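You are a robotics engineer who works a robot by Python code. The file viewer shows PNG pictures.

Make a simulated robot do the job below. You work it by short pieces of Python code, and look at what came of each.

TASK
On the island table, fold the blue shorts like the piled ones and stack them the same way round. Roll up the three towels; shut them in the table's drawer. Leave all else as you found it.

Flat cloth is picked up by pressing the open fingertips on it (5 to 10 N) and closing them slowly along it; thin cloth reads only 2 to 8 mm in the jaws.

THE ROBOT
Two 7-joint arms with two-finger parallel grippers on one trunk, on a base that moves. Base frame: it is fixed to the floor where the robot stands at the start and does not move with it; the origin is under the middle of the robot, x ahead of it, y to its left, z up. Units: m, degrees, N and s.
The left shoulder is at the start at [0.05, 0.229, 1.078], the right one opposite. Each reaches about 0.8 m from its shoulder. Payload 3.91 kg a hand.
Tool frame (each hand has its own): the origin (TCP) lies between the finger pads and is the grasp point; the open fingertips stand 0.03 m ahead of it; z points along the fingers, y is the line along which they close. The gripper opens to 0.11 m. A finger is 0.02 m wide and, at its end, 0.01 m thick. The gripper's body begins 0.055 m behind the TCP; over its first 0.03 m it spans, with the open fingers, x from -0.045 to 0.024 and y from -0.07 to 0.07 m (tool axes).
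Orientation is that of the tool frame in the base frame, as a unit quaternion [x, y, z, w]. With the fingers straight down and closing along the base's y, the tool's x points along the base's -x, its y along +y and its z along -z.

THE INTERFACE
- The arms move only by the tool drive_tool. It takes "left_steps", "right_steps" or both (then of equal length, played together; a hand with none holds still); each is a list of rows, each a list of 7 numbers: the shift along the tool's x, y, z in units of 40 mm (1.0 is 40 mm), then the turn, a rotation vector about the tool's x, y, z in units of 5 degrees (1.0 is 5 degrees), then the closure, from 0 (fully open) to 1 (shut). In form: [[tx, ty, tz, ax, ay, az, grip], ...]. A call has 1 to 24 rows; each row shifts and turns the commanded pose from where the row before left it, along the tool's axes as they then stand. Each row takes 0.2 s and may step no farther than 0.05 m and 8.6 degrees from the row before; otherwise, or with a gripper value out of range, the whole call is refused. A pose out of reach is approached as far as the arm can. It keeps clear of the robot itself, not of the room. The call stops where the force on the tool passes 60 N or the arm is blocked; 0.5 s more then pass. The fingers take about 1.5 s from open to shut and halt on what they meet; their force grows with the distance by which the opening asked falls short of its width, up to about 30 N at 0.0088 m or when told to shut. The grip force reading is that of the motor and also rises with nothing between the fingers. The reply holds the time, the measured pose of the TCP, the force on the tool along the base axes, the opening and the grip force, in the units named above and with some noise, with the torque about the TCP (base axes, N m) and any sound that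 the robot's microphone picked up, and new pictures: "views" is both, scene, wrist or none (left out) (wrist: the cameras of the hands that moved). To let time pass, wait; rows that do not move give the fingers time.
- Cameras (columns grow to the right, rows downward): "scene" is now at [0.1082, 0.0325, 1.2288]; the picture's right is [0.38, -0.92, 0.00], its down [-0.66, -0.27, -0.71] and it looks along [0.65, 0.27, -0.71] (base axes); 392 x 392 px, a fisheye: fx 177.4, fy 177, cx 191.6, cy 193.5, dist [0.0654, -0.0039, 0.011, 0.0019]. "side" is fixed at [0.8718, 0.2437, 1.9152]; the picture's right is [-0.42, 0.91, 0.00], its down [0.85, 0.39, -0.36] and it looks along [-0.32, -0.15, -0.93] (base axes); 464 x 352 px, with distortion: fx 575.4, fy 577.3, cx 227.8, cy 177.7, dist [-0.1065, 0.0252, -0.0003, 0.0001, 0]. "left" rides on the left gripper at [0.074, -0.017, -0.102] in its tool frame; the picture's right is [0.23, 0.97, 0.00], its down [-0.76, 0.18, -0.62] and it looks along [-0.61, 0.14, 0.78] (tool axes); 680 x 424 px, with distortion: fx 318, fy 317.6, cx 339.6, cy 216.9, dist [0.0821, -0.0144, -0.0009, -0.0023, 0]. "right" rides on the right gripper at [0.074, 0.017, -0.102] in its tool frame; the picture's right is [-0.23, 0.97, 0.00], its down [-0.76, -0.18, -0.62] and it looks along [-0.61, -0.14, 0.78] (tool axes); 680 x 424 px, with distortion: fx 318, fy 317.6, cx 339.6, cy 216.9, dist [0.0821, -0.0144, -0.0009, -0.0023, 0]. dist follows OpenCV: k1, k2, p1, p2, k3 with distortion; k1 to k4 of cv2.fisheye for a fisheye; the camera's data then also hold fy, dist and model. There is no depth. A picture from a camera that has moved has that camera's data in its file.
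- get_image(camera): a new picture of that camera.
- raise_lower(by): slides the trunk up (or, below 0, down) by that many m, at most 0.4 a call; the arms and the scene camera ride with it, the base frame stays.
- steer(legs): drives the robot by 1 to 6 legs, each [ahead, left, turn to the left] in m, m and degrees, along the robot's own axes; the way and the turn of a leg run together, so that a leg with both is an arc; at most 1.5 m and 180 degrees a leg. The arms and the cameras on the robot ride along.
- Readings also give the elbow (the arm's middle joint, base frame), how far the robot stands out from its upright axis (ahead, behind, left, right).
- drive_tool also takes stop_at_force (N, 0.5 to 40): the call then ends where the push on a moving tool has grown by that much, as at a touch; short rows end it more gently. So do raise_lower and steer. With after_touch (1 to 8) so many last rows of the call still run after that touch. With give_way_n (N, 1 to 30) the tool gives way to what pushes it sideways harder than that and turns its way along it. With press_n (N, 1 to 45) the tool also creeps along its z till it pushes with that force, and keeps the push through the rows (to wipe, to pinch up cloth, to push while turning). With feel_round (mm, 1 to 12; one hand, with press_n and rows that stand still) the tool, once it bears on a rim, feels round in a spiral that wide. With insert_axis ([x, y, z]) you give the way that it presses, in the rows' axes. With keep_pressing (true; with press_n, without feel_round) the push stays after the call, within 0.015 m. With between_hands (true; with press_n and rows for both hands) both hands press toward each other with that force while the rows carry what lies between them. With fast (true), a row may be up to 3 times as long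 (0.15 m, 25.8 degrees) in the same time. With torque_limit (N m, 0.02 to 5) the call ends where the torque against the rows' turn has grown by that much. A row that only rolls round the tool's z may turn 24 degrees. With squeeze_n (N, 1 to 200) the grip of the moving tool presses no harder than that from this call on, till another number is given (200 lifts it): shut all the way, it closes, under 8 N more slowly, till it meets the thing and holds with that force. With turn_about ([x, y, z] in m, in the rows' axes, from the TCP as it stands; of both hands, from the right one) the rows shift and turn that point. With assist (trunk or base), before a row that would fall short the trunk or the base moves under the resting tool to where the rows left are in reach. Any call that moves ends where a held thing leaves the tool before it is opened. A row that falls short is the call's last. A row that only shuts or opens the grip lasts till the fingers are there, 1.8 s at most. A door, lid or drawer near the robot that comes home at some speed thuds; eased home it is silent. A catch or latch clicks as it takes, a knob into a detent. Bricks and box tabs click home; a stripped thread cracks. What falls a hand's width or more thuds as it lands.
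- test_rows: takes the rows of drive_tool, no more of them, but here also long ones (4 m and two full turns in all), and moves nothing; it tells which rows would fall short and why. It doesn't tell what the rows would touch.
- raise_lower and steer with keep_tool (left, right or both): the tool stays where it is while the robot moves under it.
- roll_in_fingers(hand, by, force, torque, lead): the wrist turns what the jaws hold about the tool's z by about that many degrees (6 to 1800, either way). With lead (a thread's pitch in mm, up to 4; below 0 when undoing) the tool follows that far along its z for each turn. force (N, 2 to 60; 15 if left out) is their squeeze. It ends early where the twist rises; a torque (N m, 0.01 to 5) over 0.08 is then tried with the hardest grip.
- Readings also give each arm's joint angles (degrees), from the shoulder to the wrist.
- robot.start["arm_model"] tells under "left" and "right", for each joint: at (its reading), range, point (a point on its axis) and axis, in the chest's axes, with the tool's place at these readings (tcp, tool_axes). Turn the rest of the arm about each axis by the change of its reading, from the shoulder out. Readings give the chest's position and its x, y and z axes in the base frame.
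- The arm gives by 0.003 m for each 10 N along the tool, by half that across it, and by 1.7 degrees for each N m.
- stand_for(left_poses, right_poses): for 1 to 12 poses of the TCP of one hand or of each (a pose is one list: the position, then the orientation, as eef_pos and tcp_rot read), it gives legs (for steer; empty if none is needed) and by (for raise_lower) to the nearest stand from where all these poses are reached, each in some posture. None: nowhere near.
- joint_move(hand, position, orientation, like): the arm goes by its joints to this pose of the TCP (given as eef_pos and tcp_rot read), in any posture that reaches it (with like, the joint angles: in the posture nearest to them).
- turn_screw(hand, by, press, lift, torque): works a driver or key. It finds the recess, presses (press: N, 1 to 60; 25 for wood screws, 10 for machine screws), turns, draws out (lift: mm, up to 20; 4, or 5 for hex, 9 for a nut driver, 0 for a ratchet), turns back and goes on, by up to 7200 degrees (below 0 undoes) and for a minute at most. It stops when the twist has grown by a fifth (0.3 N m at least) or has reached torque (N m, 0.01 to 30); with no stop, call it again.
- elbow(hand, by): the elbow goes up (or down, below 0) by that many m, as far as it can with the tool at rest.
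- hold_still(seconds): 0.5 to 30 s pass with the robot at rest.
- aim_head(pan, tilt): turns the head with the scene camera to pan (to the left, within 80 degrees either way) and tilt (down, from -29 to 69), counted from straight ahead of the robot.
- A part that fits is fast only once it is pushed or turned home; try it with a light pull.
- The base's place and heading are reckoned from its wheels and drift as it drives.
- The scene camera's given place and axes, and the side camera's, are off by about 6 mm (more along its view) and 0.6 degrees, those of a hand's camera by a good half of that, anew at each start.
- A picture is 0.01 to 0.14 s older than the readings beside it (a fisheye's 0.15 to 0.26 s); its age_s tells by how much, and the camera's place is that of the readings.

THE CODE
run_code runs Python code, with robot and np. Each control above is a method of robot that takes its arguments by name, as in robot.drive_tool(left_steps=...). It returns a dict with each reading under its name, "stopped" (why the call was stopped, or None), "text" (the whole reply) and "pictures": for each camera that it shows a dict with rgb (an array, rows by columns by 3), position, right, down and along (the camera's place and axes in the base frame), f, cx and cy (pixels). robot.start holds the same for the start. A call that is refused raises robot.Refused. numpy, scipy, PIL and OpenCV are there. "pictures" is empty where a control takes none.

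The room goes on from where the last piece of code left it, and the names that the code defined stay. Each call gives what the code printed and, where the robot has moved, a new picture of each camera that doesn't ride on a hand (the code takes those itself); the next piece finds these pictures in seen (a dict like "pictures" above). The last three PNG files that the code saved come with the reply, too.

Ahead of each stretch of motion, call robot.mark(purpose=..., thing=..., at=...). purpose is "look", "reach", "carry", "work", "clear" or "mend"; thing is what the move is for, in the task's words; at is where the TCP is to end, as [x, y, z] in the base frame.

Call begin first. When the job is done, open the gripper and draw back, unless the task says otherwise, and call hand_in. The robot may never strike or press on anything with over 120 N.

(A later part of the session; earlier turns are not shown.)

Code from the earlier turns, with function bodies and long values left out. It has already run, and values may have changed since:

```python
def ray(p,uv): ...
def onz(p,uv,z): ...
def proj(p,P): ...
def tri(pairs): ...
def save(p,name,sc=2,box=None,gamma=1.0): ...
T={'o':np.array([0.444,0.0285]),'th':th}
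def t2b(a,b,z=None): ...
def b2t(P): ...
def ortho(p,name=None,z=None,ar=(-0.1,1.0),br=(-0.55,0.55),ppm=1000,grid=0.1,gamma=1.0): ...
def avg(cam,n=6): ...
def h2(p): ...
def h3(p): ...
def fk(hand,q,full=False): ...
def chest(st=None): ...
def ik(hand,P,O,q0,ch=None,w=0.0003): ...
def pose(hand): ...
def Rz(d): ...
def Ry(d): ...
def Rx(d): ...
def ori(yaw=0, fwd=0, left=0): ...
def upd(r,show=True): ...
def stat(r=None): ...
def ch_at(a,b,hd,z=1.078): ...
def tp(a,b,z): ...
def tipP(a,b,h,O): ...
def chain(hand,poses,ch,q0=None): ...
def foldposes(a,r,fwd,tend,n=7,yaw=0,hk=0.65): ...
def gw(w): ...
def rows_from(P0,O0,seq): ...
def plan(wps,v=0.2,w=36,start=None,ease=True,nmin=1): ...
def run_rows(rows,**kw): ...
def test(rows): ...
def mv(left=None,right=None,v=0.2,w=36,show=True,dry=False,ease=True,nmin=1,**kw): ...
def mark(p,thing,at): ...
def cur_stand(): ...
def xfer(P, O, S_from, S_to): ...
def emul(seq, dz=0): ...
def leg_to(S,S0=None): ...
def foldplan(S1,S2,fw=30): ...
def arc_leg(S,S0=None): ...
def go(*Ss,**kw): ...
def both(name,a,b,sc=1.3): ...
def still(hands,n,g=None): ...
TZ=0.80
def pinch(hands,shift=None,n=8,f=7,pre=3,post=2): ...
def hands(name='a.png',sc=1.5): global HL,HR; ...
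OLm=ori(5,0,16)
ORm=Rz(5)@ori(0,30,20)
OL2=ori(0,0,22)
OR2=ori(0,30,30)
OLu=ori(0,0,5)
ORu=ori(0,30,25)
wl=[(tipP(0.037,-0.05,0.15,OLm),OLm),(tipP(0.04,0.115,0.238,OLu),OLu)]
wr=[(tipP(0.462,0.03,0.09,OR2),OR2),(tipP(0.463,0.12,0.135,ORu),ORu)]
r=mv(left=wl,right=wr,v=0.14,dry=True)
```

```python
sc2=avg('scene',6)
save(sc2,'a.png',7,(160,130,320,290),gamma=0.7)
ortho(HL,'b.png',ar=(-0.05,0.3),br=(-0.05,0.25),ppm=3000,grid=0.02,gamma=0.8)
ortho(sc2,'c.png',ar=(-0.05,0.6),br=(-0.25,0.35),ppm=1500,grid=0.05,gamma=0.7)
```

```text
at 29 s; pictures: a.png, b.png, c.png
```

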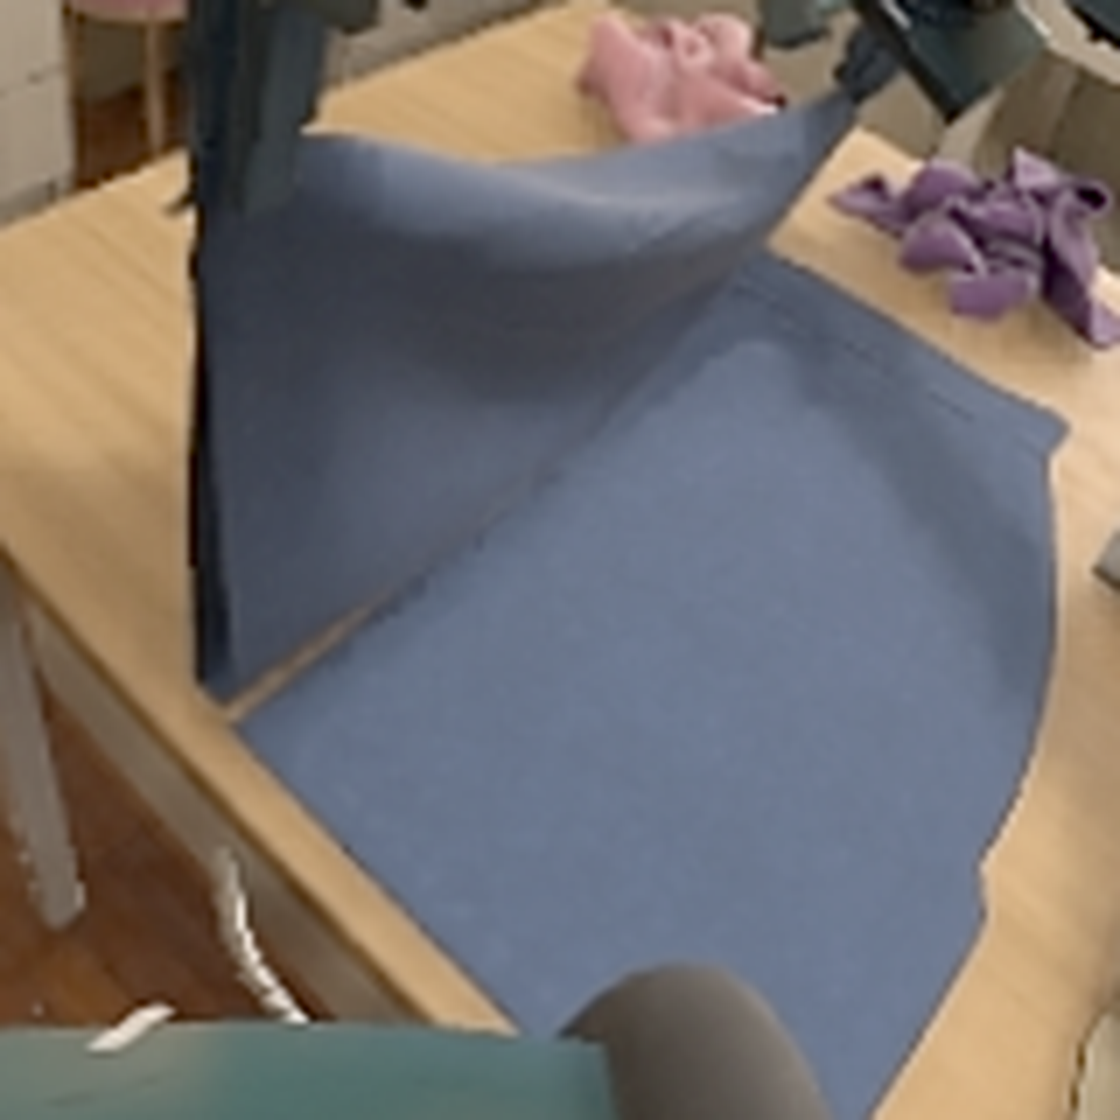

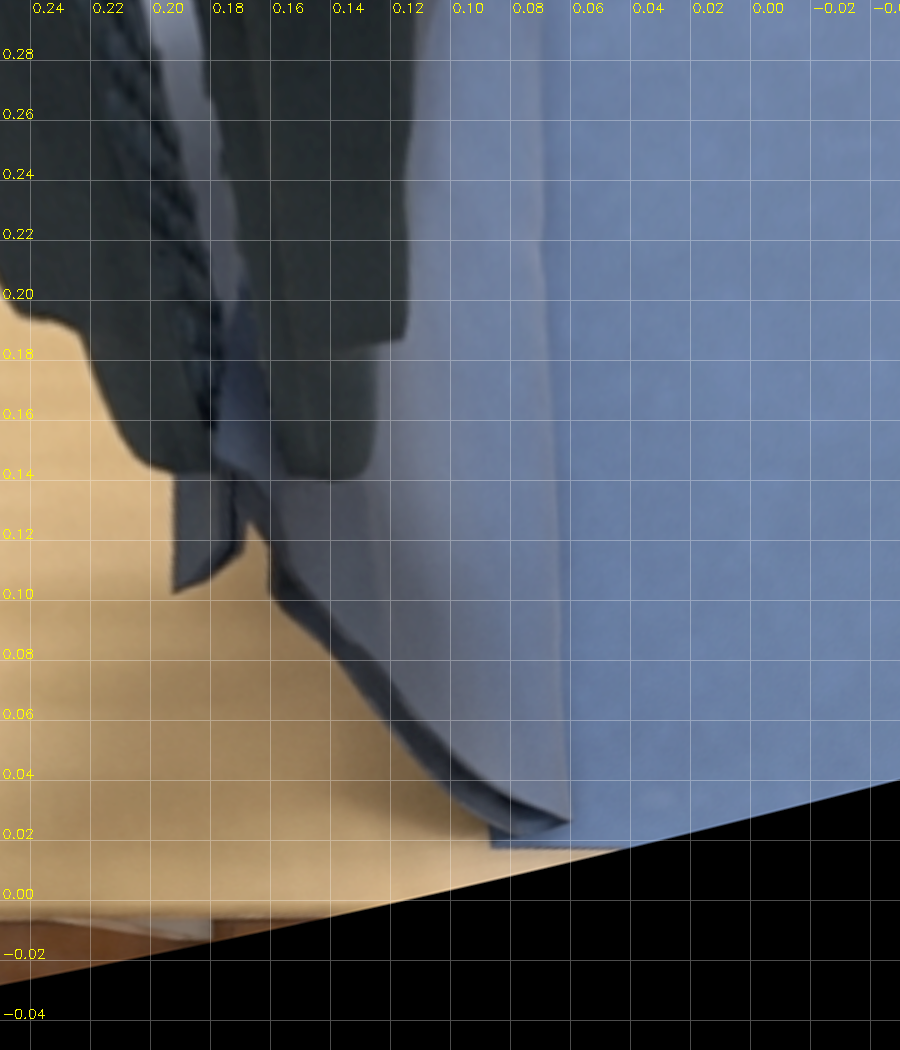

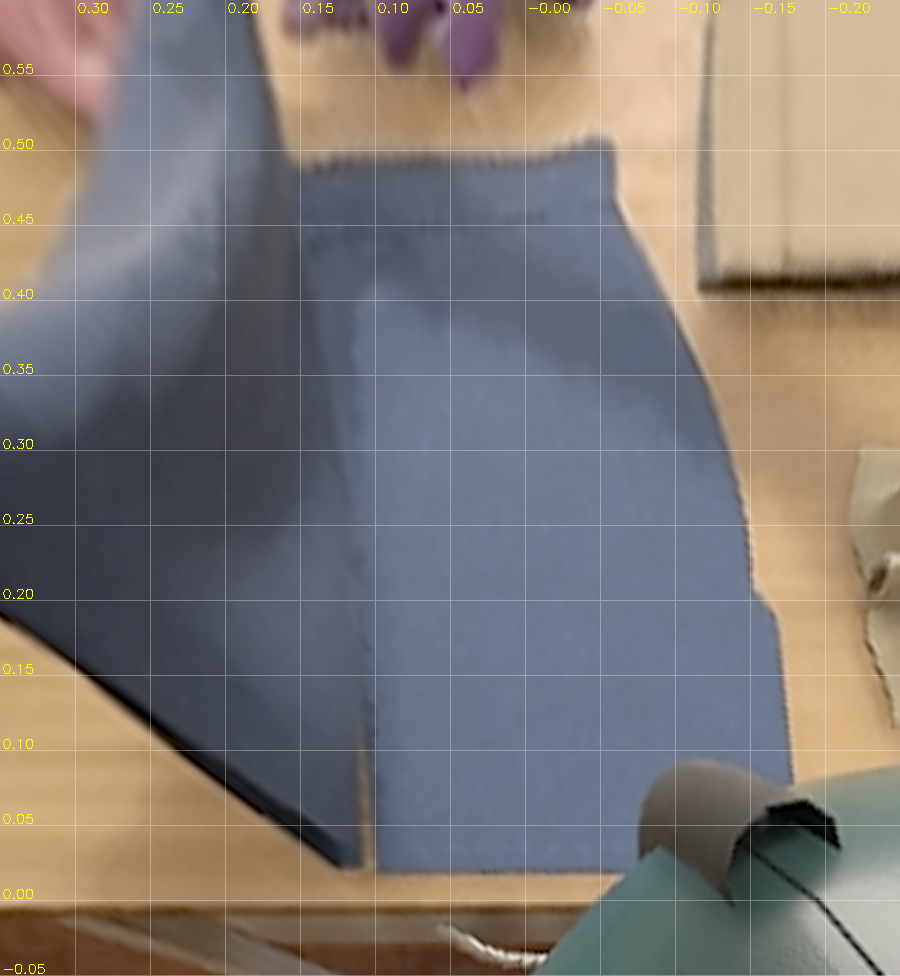

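```python
OLv=ori(0,0,10)
wl=[(tipP(0.04,0.14,0.247,OLu),OLu),(tipP(0.038,0.095,0.215,OLu),OLu),(tipP(0.037,0.03,0.155,OLv),OLv)]
wr=[(tipP(0.461,0.13,0.137,ORu),ORu),(tipP(0.462,0.105,0.122,ORu),ORu),(tipP(0.463,0.07,0.09,OR2),OR2)]
r=mv(left=wl,right=wr,v=0.08,dry=True)
if 'every row' in r['text']:
    mark('mend','blue shorts',wl[-1][0])
    mv(left=wl,right=wr,v=0.08)
    hands()
    ortho(avg('side',2),'b.png',ar=(-0.1,0.5))
    save(avg('scene',3),'c.png',7,(160,130,320,290),gamma=0.7)
```

```text
12 rows: every row is in reach
l tab [0.0376 0.0249 0.984 ] z [ 0.0022  0.1685 -0.9857] F [0.8, 0.2, 0.1] w 0.0064 gf 6.2 q [113  23 -94 118 107 -93  64]
r tab [0.4479 0.058  0.913 ] z [ 0.496   0.4313 -0.7537] F [-3.0, 0.3, -0.4] w 0.0026 gf 30.4 q [  89   20  -93   61 -113   52  -94]
base [-0.2294 -0.1948] 29.6 chest z 1.0789 t 31.3
  > left joints allow a turn about the tool's z of: [240.0, -150.0]
  > right joints allow a turn about the tool's z of: [290.0, -80.0]
  err left 0.9 mm 0.4 deg
  err right 1.1 mm 0.7 deg
at 32 s; pictures: scene, side, a.png, b.png, c.png
```

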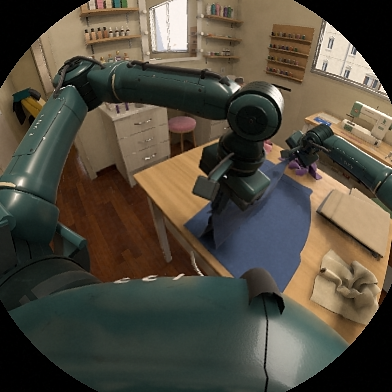

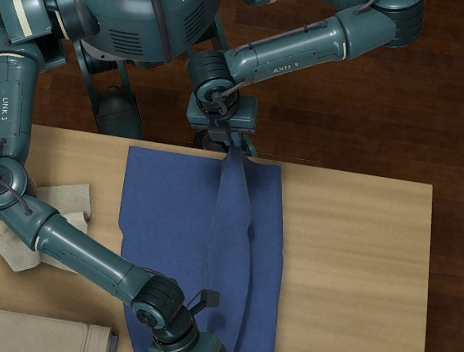

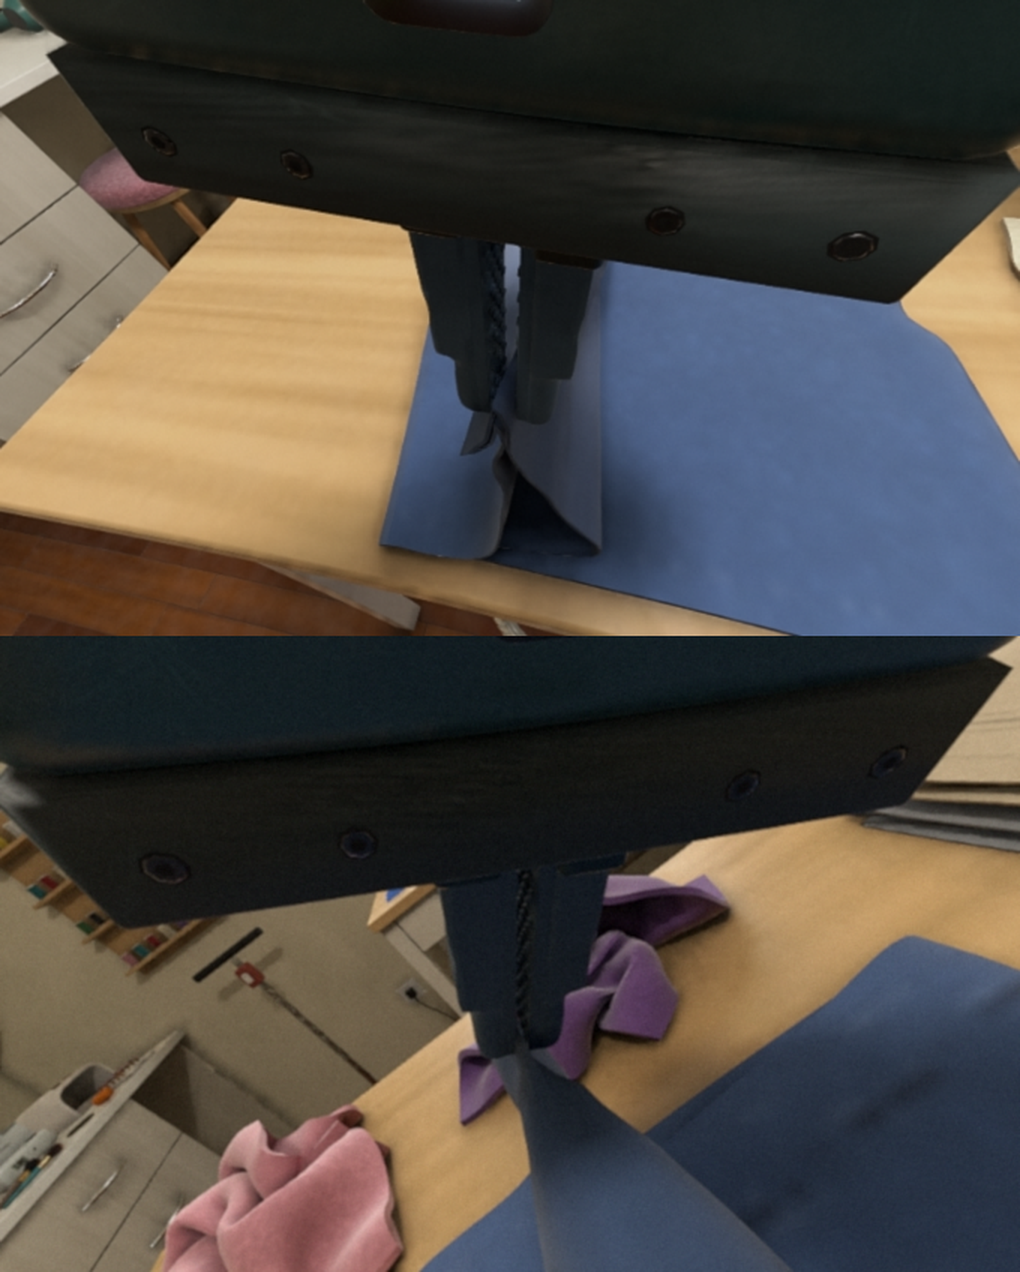

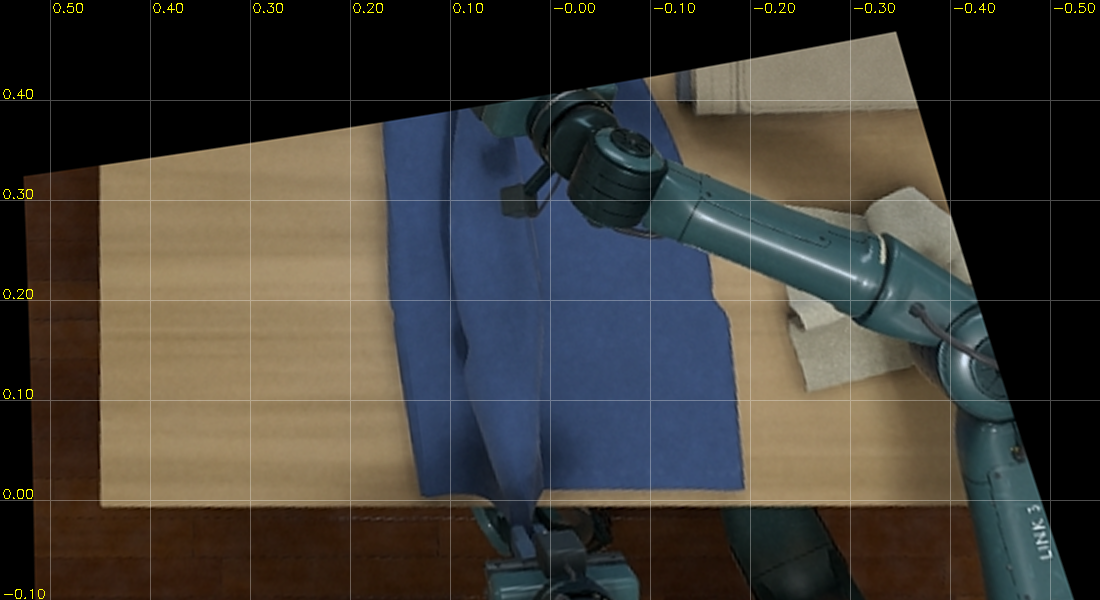

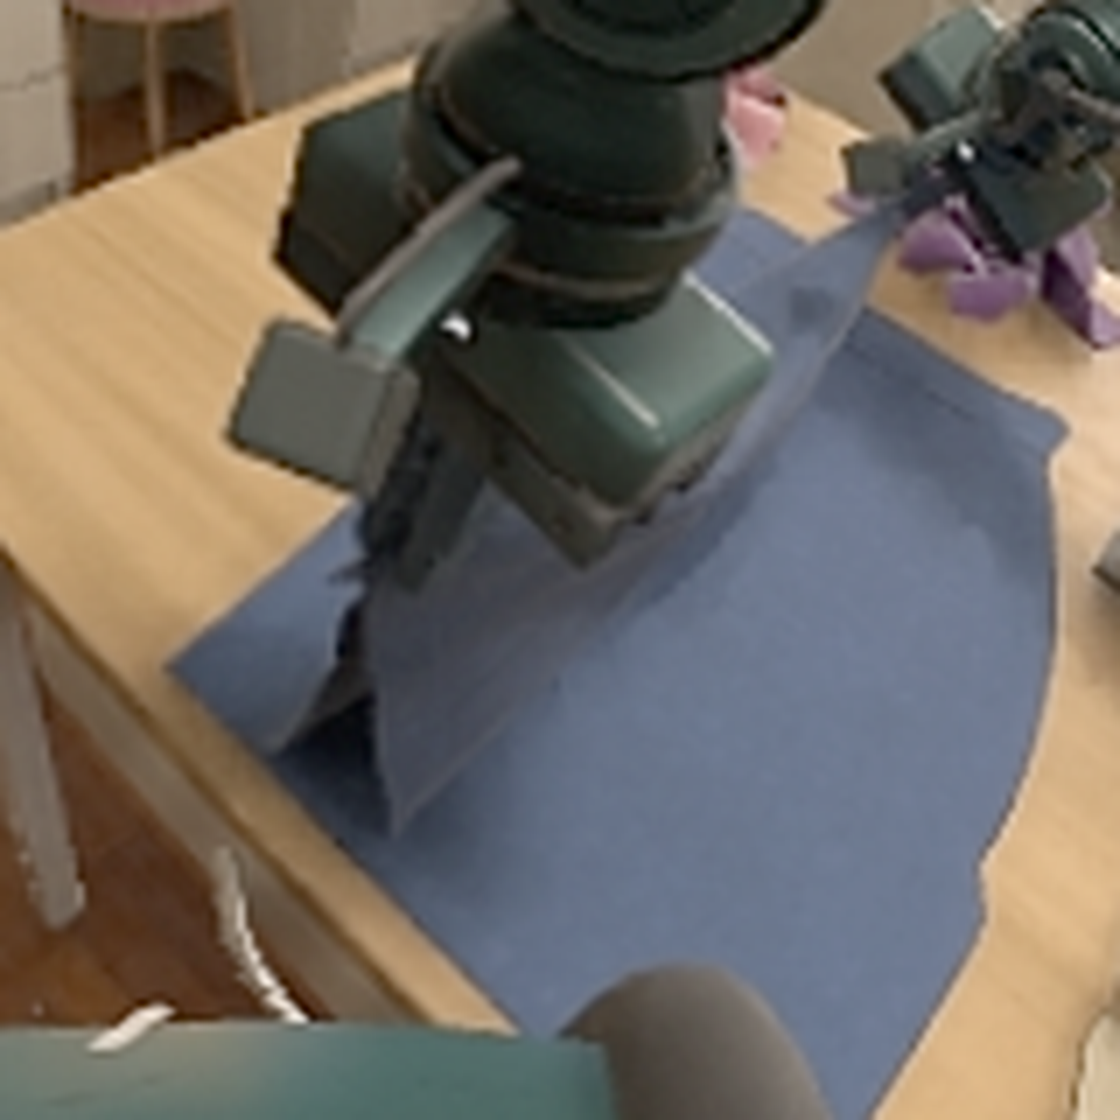

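```python
wl=[(tipP(0.038,-0.045,0.085,OLm),OLm),(tipP(0.04,-0.115,0.035,OL2),OL2)]
wr=[(tipP(0.464,0.03,0.058,OR2),OR2),(tipP(0.465,-0.003,0.03,OR2),OR2)]
mark('work','blue shorts',wl[-1][0])
mv(left=wl,right=wr,v=0.08)
hands()
ortho(avg('side',2),'b.png',ar=(-0.05,0.45),br=(-0.3,0.25),ppm=2000,grid=0.05,gamma=0.7)
```

```text
l tab [ 0.039  -0.1258  0.8629] z [-0.0048  0.3769 -0.9263] F [0.8, 1.2, 0.5] w 0.0064 gf 6.2 q [ 105  -16 -106  104   99  -90   86]
r tab [ 0.4507 -0.0163  0.8522] z [ 0.4993  0.4346 -0.7496] F [-2.9, 0.7, -0.1] w 0.0026 gf 30.1 q [  84   34  -96   74 -120   46  -88]
base [-0.2294 -0.1948] 29.6 chest z 1.0782 t 35.1
  > left joints allow a turn about the tool's z of: [260.0, -90.0]
  > right joints allow a turn about the tool's z of: [300.0, -90.0]
  err left 1.1 mm 0.3 deg
  err right 0.8 mm 0.2 deg
at 35 s; pictures: scene, side, a.png, b.png
```

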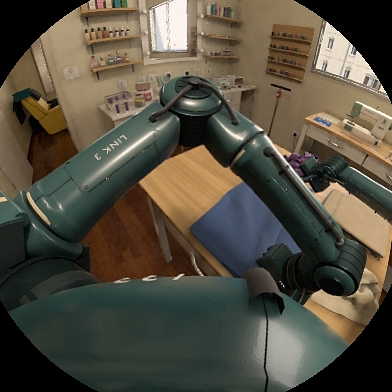

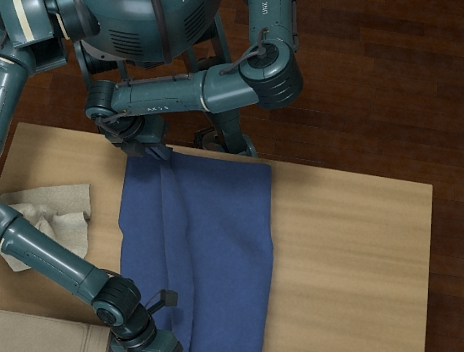

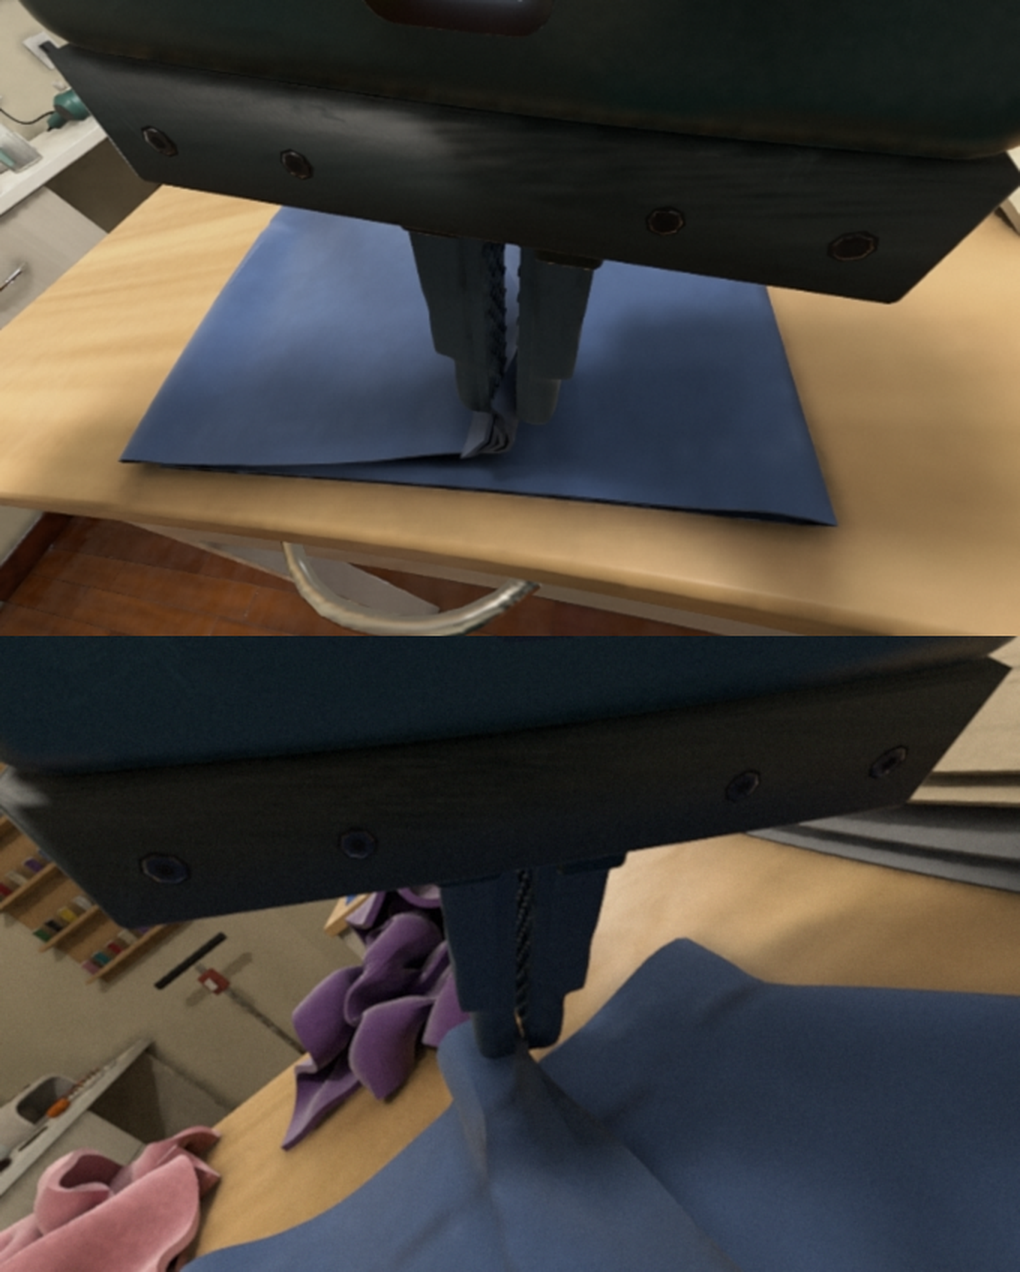

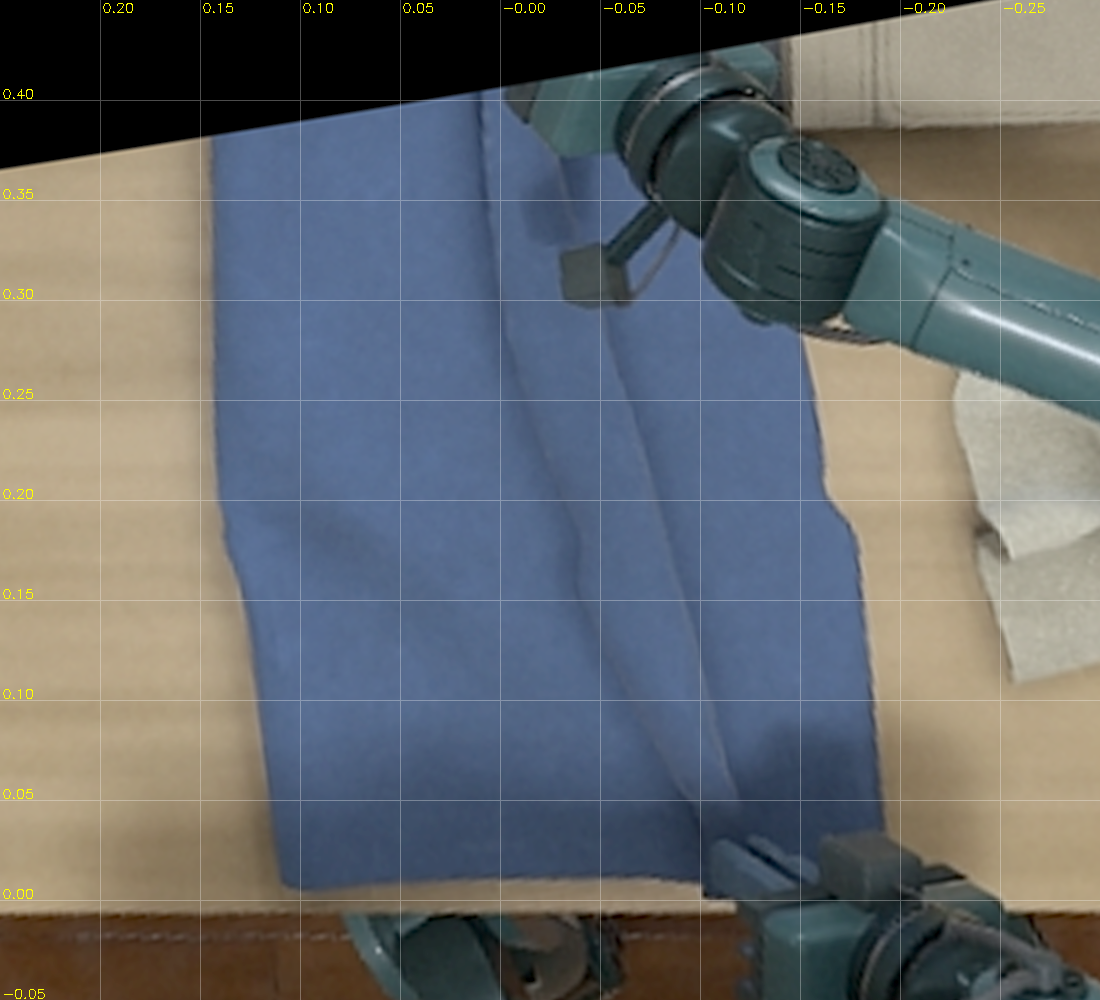

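```python
OL3=ori(0,0,5);OR3=ori(0,30,5)
wl=[(tipP(0.04,-0.128,0.014,OL3),OL3)];wr=[(tipP(0.466,-0.010,0.019,OR3),OR3)]
mark('work','blue shorts',wl[-1][0])
mv(left=wl,right=wr,v=0.06,show=False)
r=run_rows(still(['left','right'],2,gw(0.018)));stat(r)
hands()
```

```text
l tab [ 0.0405 -0.1308  0.8438] z [ 0.0042  0.0922 -0.9957] F [0.0, 0.3, 0.5] w 0.0186 gf 0.1 q [ 100   -6 -105  110   94  -77   85]
r tab [ 0.4499 -0.012   0.8452] z [ 0.5048  0.078  -0.8597] F [-2.5, 0.4, 0.8] w 0.0182 gf 0.1 q [  88   20 -102   60 -114   66 -100]
base [-0.2294 -0.1948] 29.6 chest z 1.0777 t 42.1
  > left_mean force: [0.1, 0.16, 0.51]
  > right_mean force: [-2.5, 0.42, 0.45]
  > left joints allow a turn about the tool's z of: [250.0, -90.0]
  > right joints allow a turn about the tool's z of: [290.0, -70.0]
at 42 s; pictures: scene, side, a.png
```

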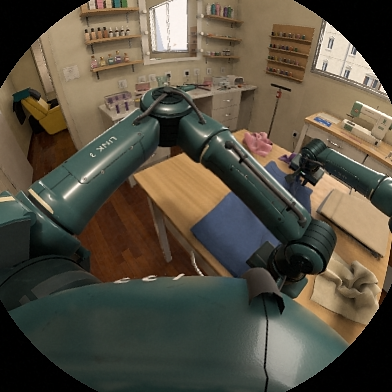

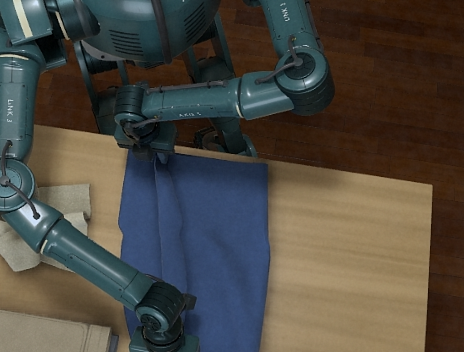

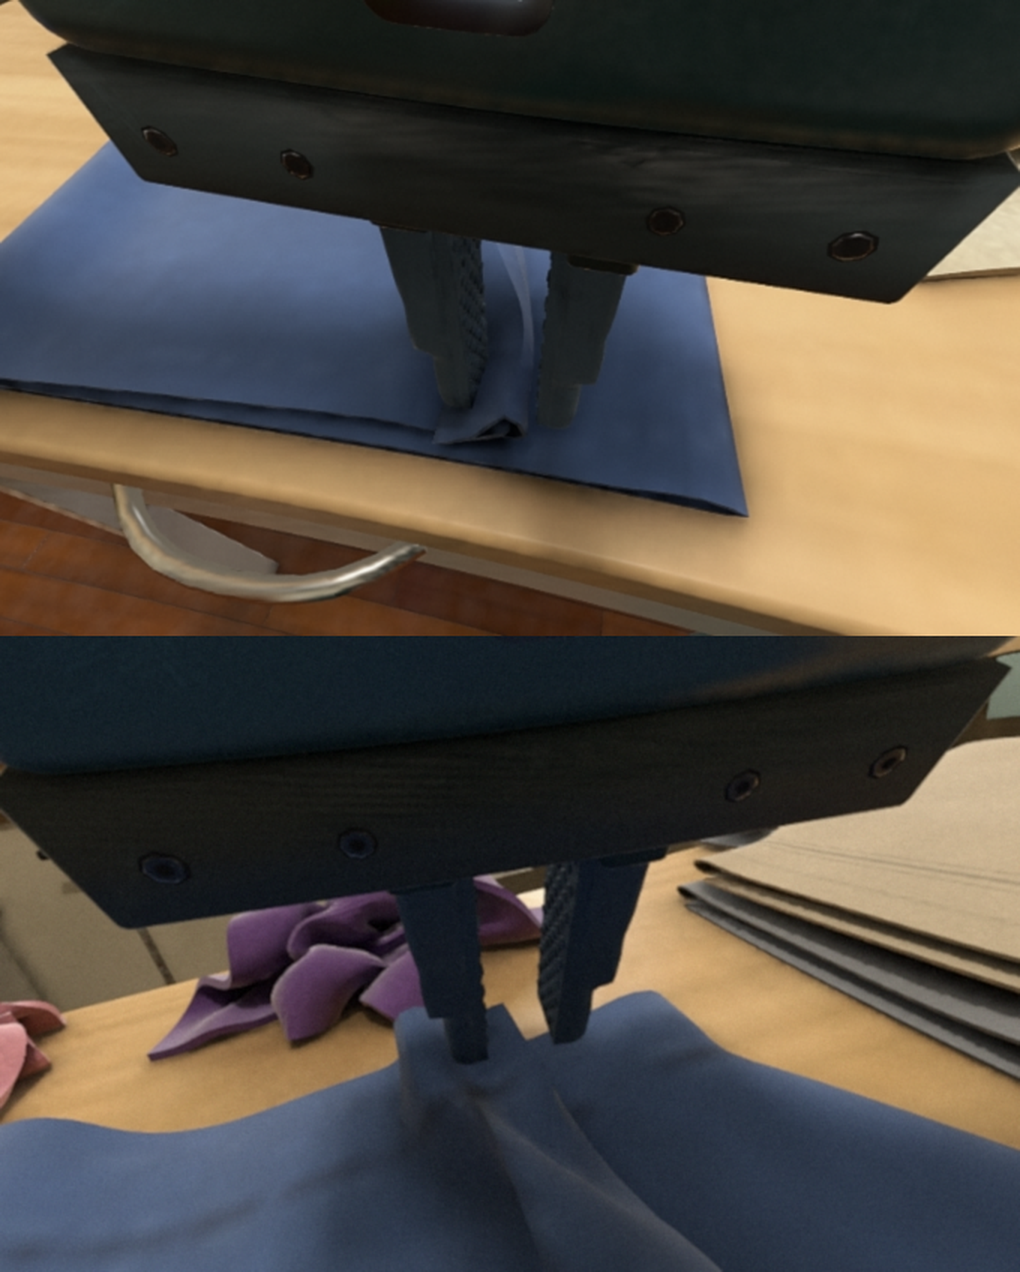

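```python
wl=[(tipP(0.04,-0.17,0.012,OL3),OL3),(tipP(0.04,-0.205,0.010,OL3),OL3)];wr=[(tipP(0.466,-0.045,0.018,OR3),OR3),(tipP(0.466,-0.072,0.017,OR3),OR3)]
r=mv(left=wl,right=wr,v=0.05,dry=True)
if 'every row' in r['text']:
    mark('work','blue shorts',wl[-1][0])
    mv(left=wl,right=wr,v=0.05)
    hands()
    ortho(avg('side',2),'b.png',ar=(-0.05,0.45),br=(-0.3,0.25),ppm=2000,grid=0.05,gamma=0.7)
```

```text
9 rows: left hand would fall short: row 8, 9 (row 8: the arm would meet the robot's body; short by 0.01 m and 0.0 degrees; the last pose is in reach with the trunk moved by 0.05 m; with assist the robot looks for a place from which the rows are in reach)
at 42 s; pictures: scene, side
```

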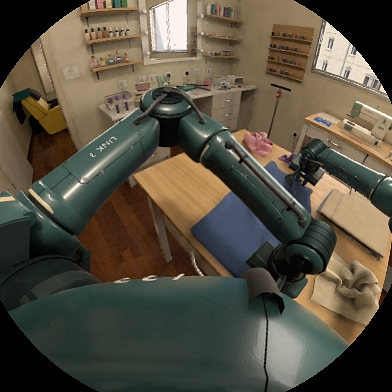

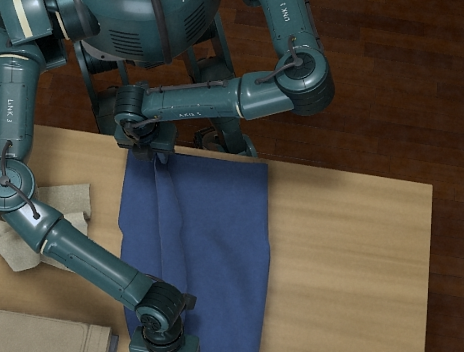

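```python
OL4=ori(0,0,-5);OL5=ori(0,0,-12)
wl=[(tipP(0.041,-0.17,0.013,OL4),OL4),(tipP(0.043,-0.205,0.013,OL5),OL5)]
r=mv(left=wl,right=wr,v=0.05,dry=True)
if 'every row' in r['text']:
    mark('work','blue shorts',wl[-1][0])
    mv(left=wl,right=wr,v=0.05)
    hands()
    ortho(avg('side',2),'b.png',ar=(-0.05,0.45),br=(-0.3,0.25),ppm=2000,grid=0.05,gamma=0.7)
```

```text
8 rows: every row is in reach
l tab [ 0.0432 -0.1993  0.8426] z [-0.0018 -0.2084 -0.978 ] F [0.0, -0.2, 0.1] w 0.0186 gf 0.0 q [  92   -7 -101  108   90  -67   84]
r tab [ 0.4516 -0.0744  0.8433] z [ 0.502   0.073  -0.8618] F [-2.4, 0.7, 0.3] w 0.0182 gf 0.1 q [  89   31 -102   73 -116   65  -98]
base [-0.2294 -0.1948] 29.6 chest z 1.0777 t 44.1
  > left joints allow a turn about the tool's z of: [250.0, -100.0]
  > right joints allow a turn about the tool's z of: [300.0, -70.0]
  err left 0.6 mm 0.1 deg
  err right 0.7 mm 0.2 deg
at 44 s; pictures: scene, side, a.png, b.png
```

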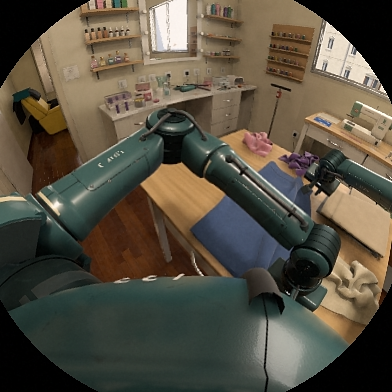

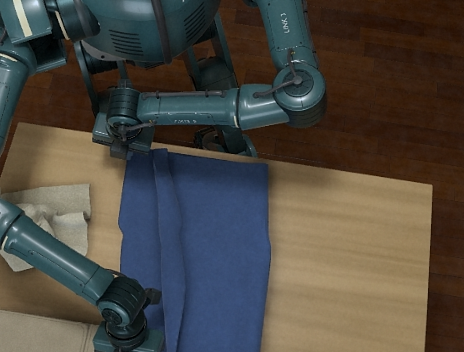

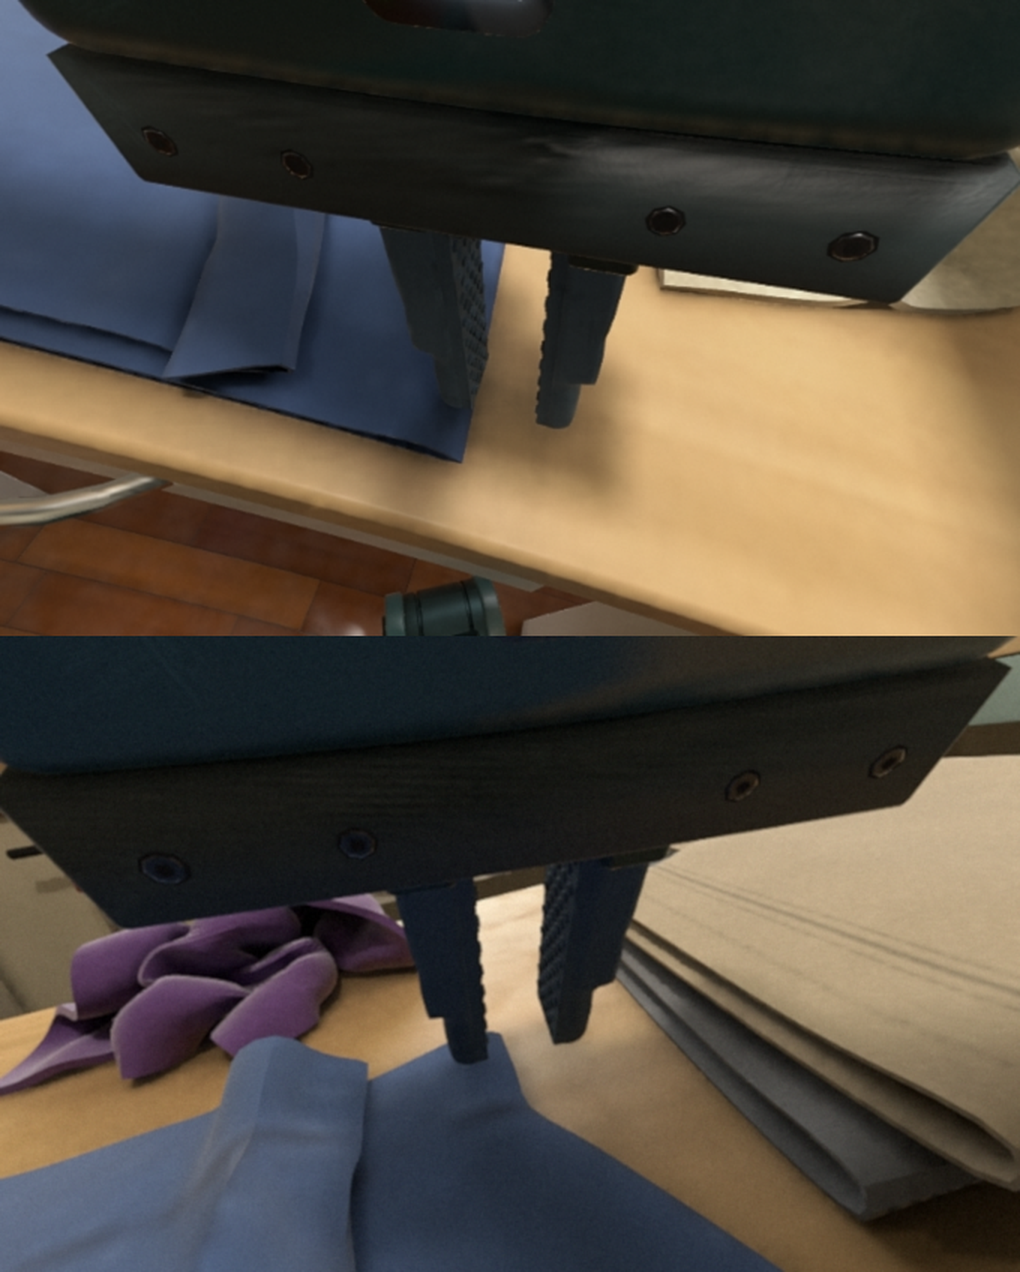

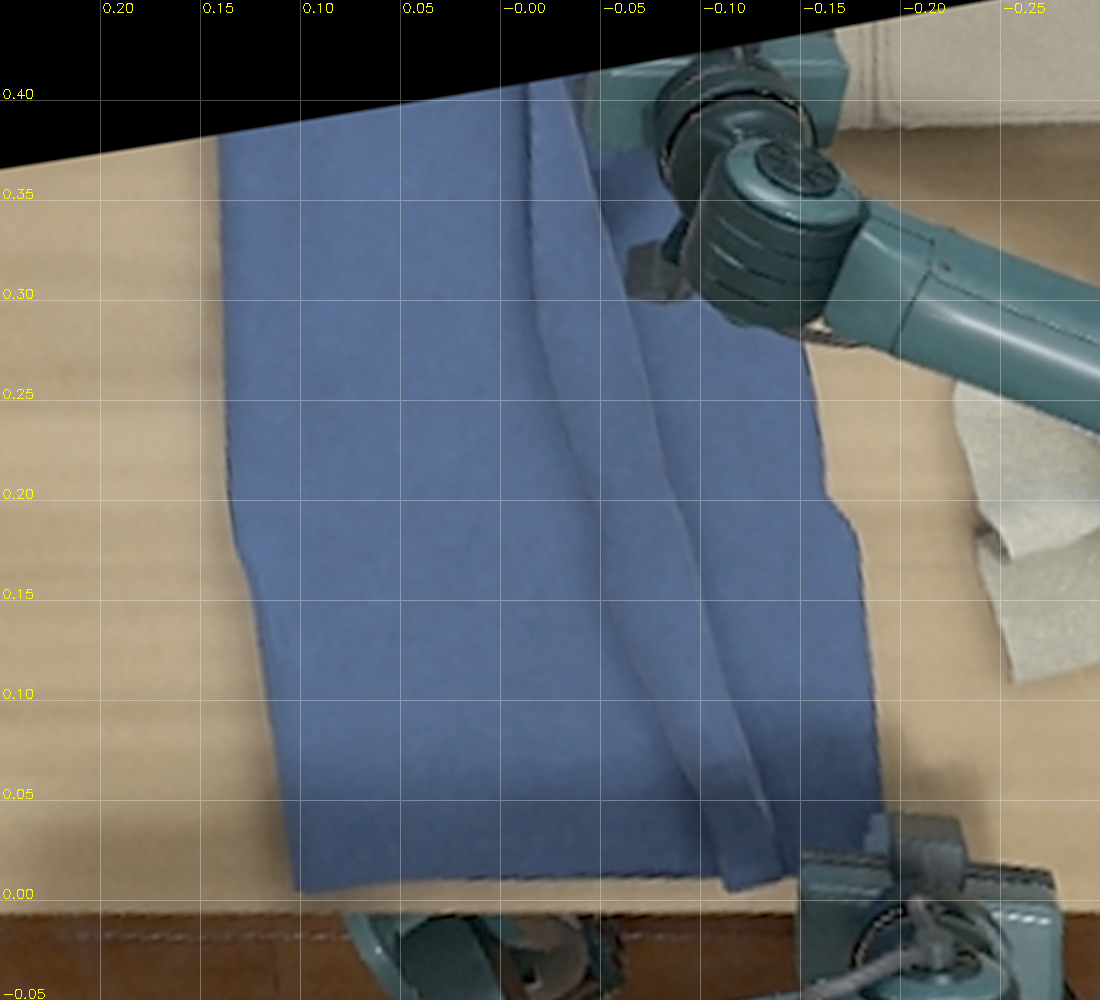

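```python
def padP(a,b,h,O,w,side=1): return tp(a,b,TZ+h)-0.03*O[:,2]-side*(w/2)*O[:,1]
W=0.032
OL6=ori(0,0,-9);OR6=ori(0,0,-9)
wl=[(tipP(0.07,-0.16,0.04,OL5),OL5,gw(0.025)),(padP(0.115,-0.045,0.04,OL6,W),OL6,gw(W)),(padP(0.115,-0.036,0.016,OL6,W),OL6,gw(W))]
ORx=ori(0,20,0)
wr=[(tipP(0.43,-0.055,0.05,ORx),ORx,gw(0.025)),(padP(0.33,0.008,0.04,OR6,W),OR6,gw(W)),(padP(0.325,0.012,0.016,OR6,W),OR6,gw(W))]
r=mv(left=wl,right=wr,v=0.15,dry=True)
if 'every row' in r['text']:
    mark('mend','blue shorts',wl[-1][0])
    mv(left=wl,right=wr,v=0.15)
    r=run_rows(still(['left','right'],10),press_n=2);stat(r)
    for h in('left','right'):
        P,O=pose(h);print(b2t(P+0.03*O[:,2]+W/2*O[:,1]))
    hands()
```

```text
8 rows: every row is in reach
l tab [ 0.115  -0.0462  0.8474] z [ 0.0052 -0.1595 -0.9872] F [0.1, -0.4, 0.0] w 0.0326 gf 0.0 q [  93   13 -102  102   96  -71   58]
r tab [0.3252 0.0008 0.8481] z [-0.006 -0.154 -0.988] F [0.0, -0.2, 0.4] w 0.0317 gf 0.1 q [  88   10  -96   53  -90   92 -108]
base [-0.2294 -0.1948] 29.6 chest z 1.0788 t 46.3
  > left joints allow a turn about the tool's z of: [230.0, -150.0]
  > right joints allow a turn about the tool's z of: [280.0, -60.0]
  err left 1.2 mm 0.4 deg
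  err right 0.2 mm 0.5 deg
l tab [ 0.115  -0.0476  0.8405] z [ 0.0052 -0.1595 -0.9872] F [-0.1, -0.6, 1.3] w 0.032 gf 0.1 q [  93   13 -102  102   95  -70   58]
r tab [ 0.3255 -0.0003  0.8416] z [-0.0042 -0.1543 -0.988 ] F [0.3, 0.1, 0.0] w 0.0317 gf 0.0 q [  88   11  -97   53  -90   92 -108]
base [-0.2294 -0.1948] 29.6 chest z 1.0788 t 48.6
  > left_mean force: [0.04, -0.48, 0.16]
  > right_mean force: [0.06, -0.03, 0.37]
  > left joints allow a turn about the tool's z of: [230.0, -110.0]
  > right joints allow a turn about the tool's z of: [280.0, -60.0]
[ 0.1151 -0.0366  0.8083]
[0.3253 0.0109 0.8095]
at 49 s; pictures: scene, side, a.png
```

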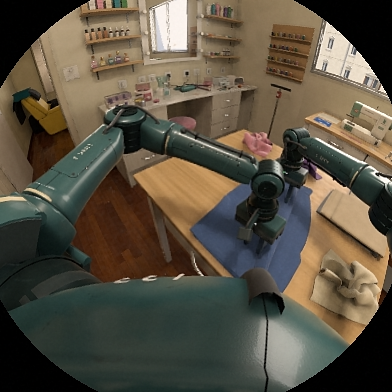

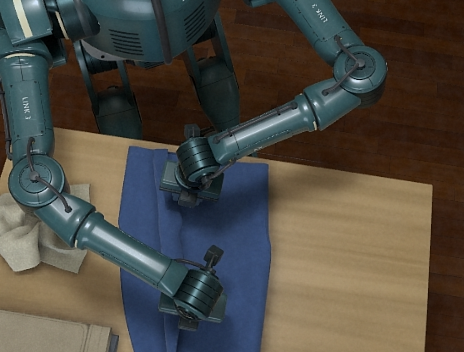

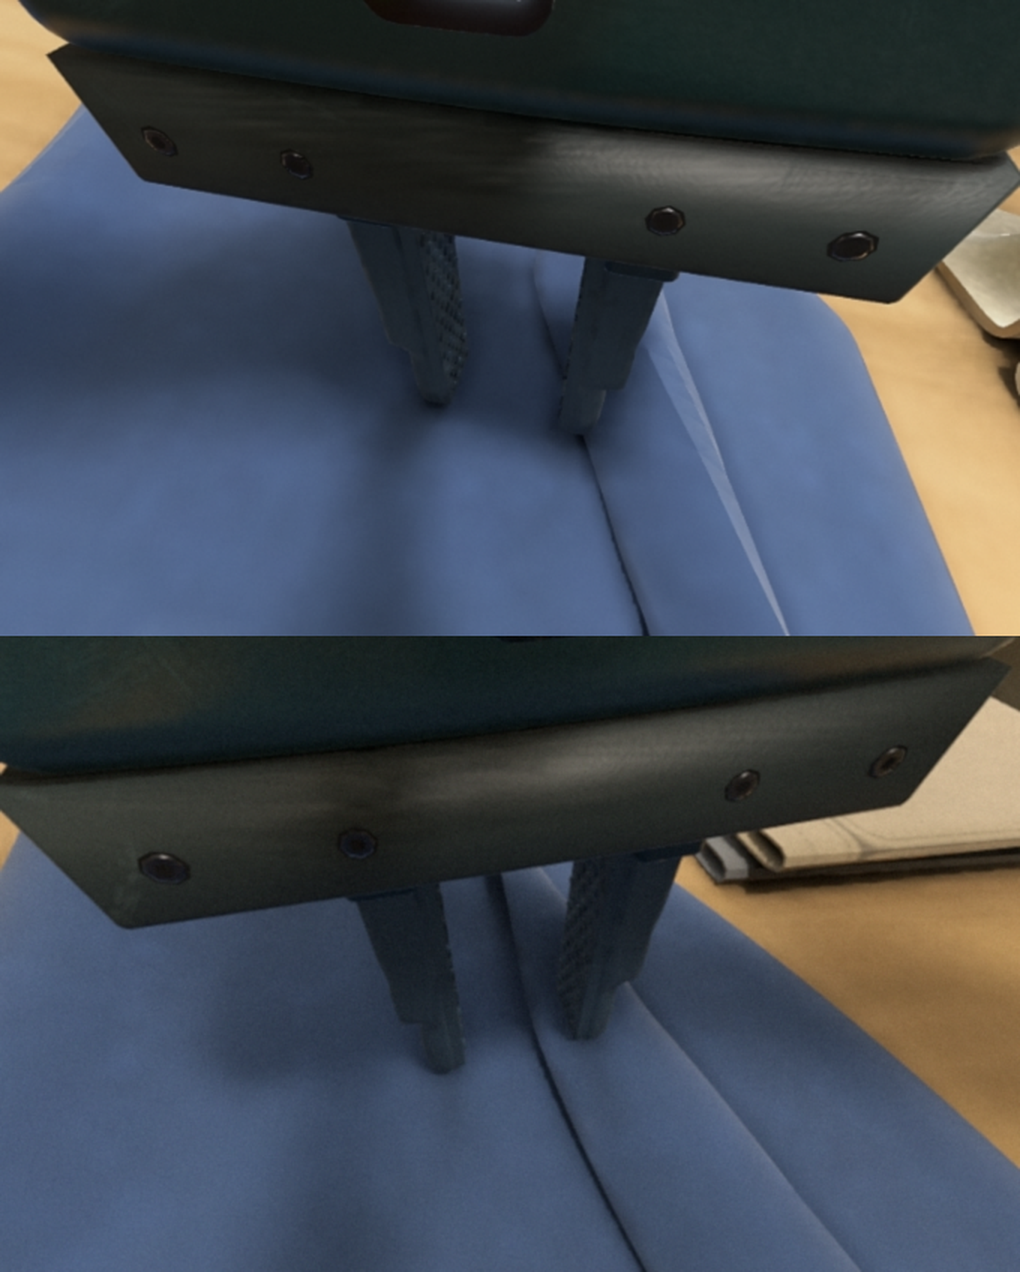

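```python
def tv(a,b,z=0): return Rz(np.degrees(T['th']))@np.array([a,b,z],float)
PLc=pose('left')[0];PRc=pose('right')[0]
mark('mend','blue shorts',PLc+tv(0,-0.065))
mv(left=[(PLc+tv(0,-0.065,0.0003),None)],right=[(PRc+tv(0,-0.05,-0.001),None)],v=0.04)
hands()
ortho(avg('side',2),'b.png',ar=(-0.05,0.45),br=(-0.3,0.25),ppm=2000,grid=0.05,gamma=0.7)
```

```text
l tab [ 0.1148 -0.1121  0.8402] z [ 0.0035 -0.1573 -0.9875] F [-0.2, 0.9, 2.1] w 0.0323 gf 0.4 q [  92    2 -101   98   94  -71   66]
r tab [ 0.3251 -0.0502  0.8403] z [-0.004  -0.1543 -0.988 ] F [-0.1, -0.3, -0.1] w 0.0317 gf 0.0 q [  88   22  -97   68  -91   91 -104]
base [-0.2294 -0.1948] 29.6 chest z 1.0788 t 51.0
  > left joints allow a turn about the tool's z of: [230.0, -110.0]
  > right joints allow a turn about the tool's z of: [270.0, -60.0]
  err left 0.8 mm 0.2 deg
  err right 0.5 mm 0.1 deg
at 51 s; pictures: scene, side, a.png, b.png
```

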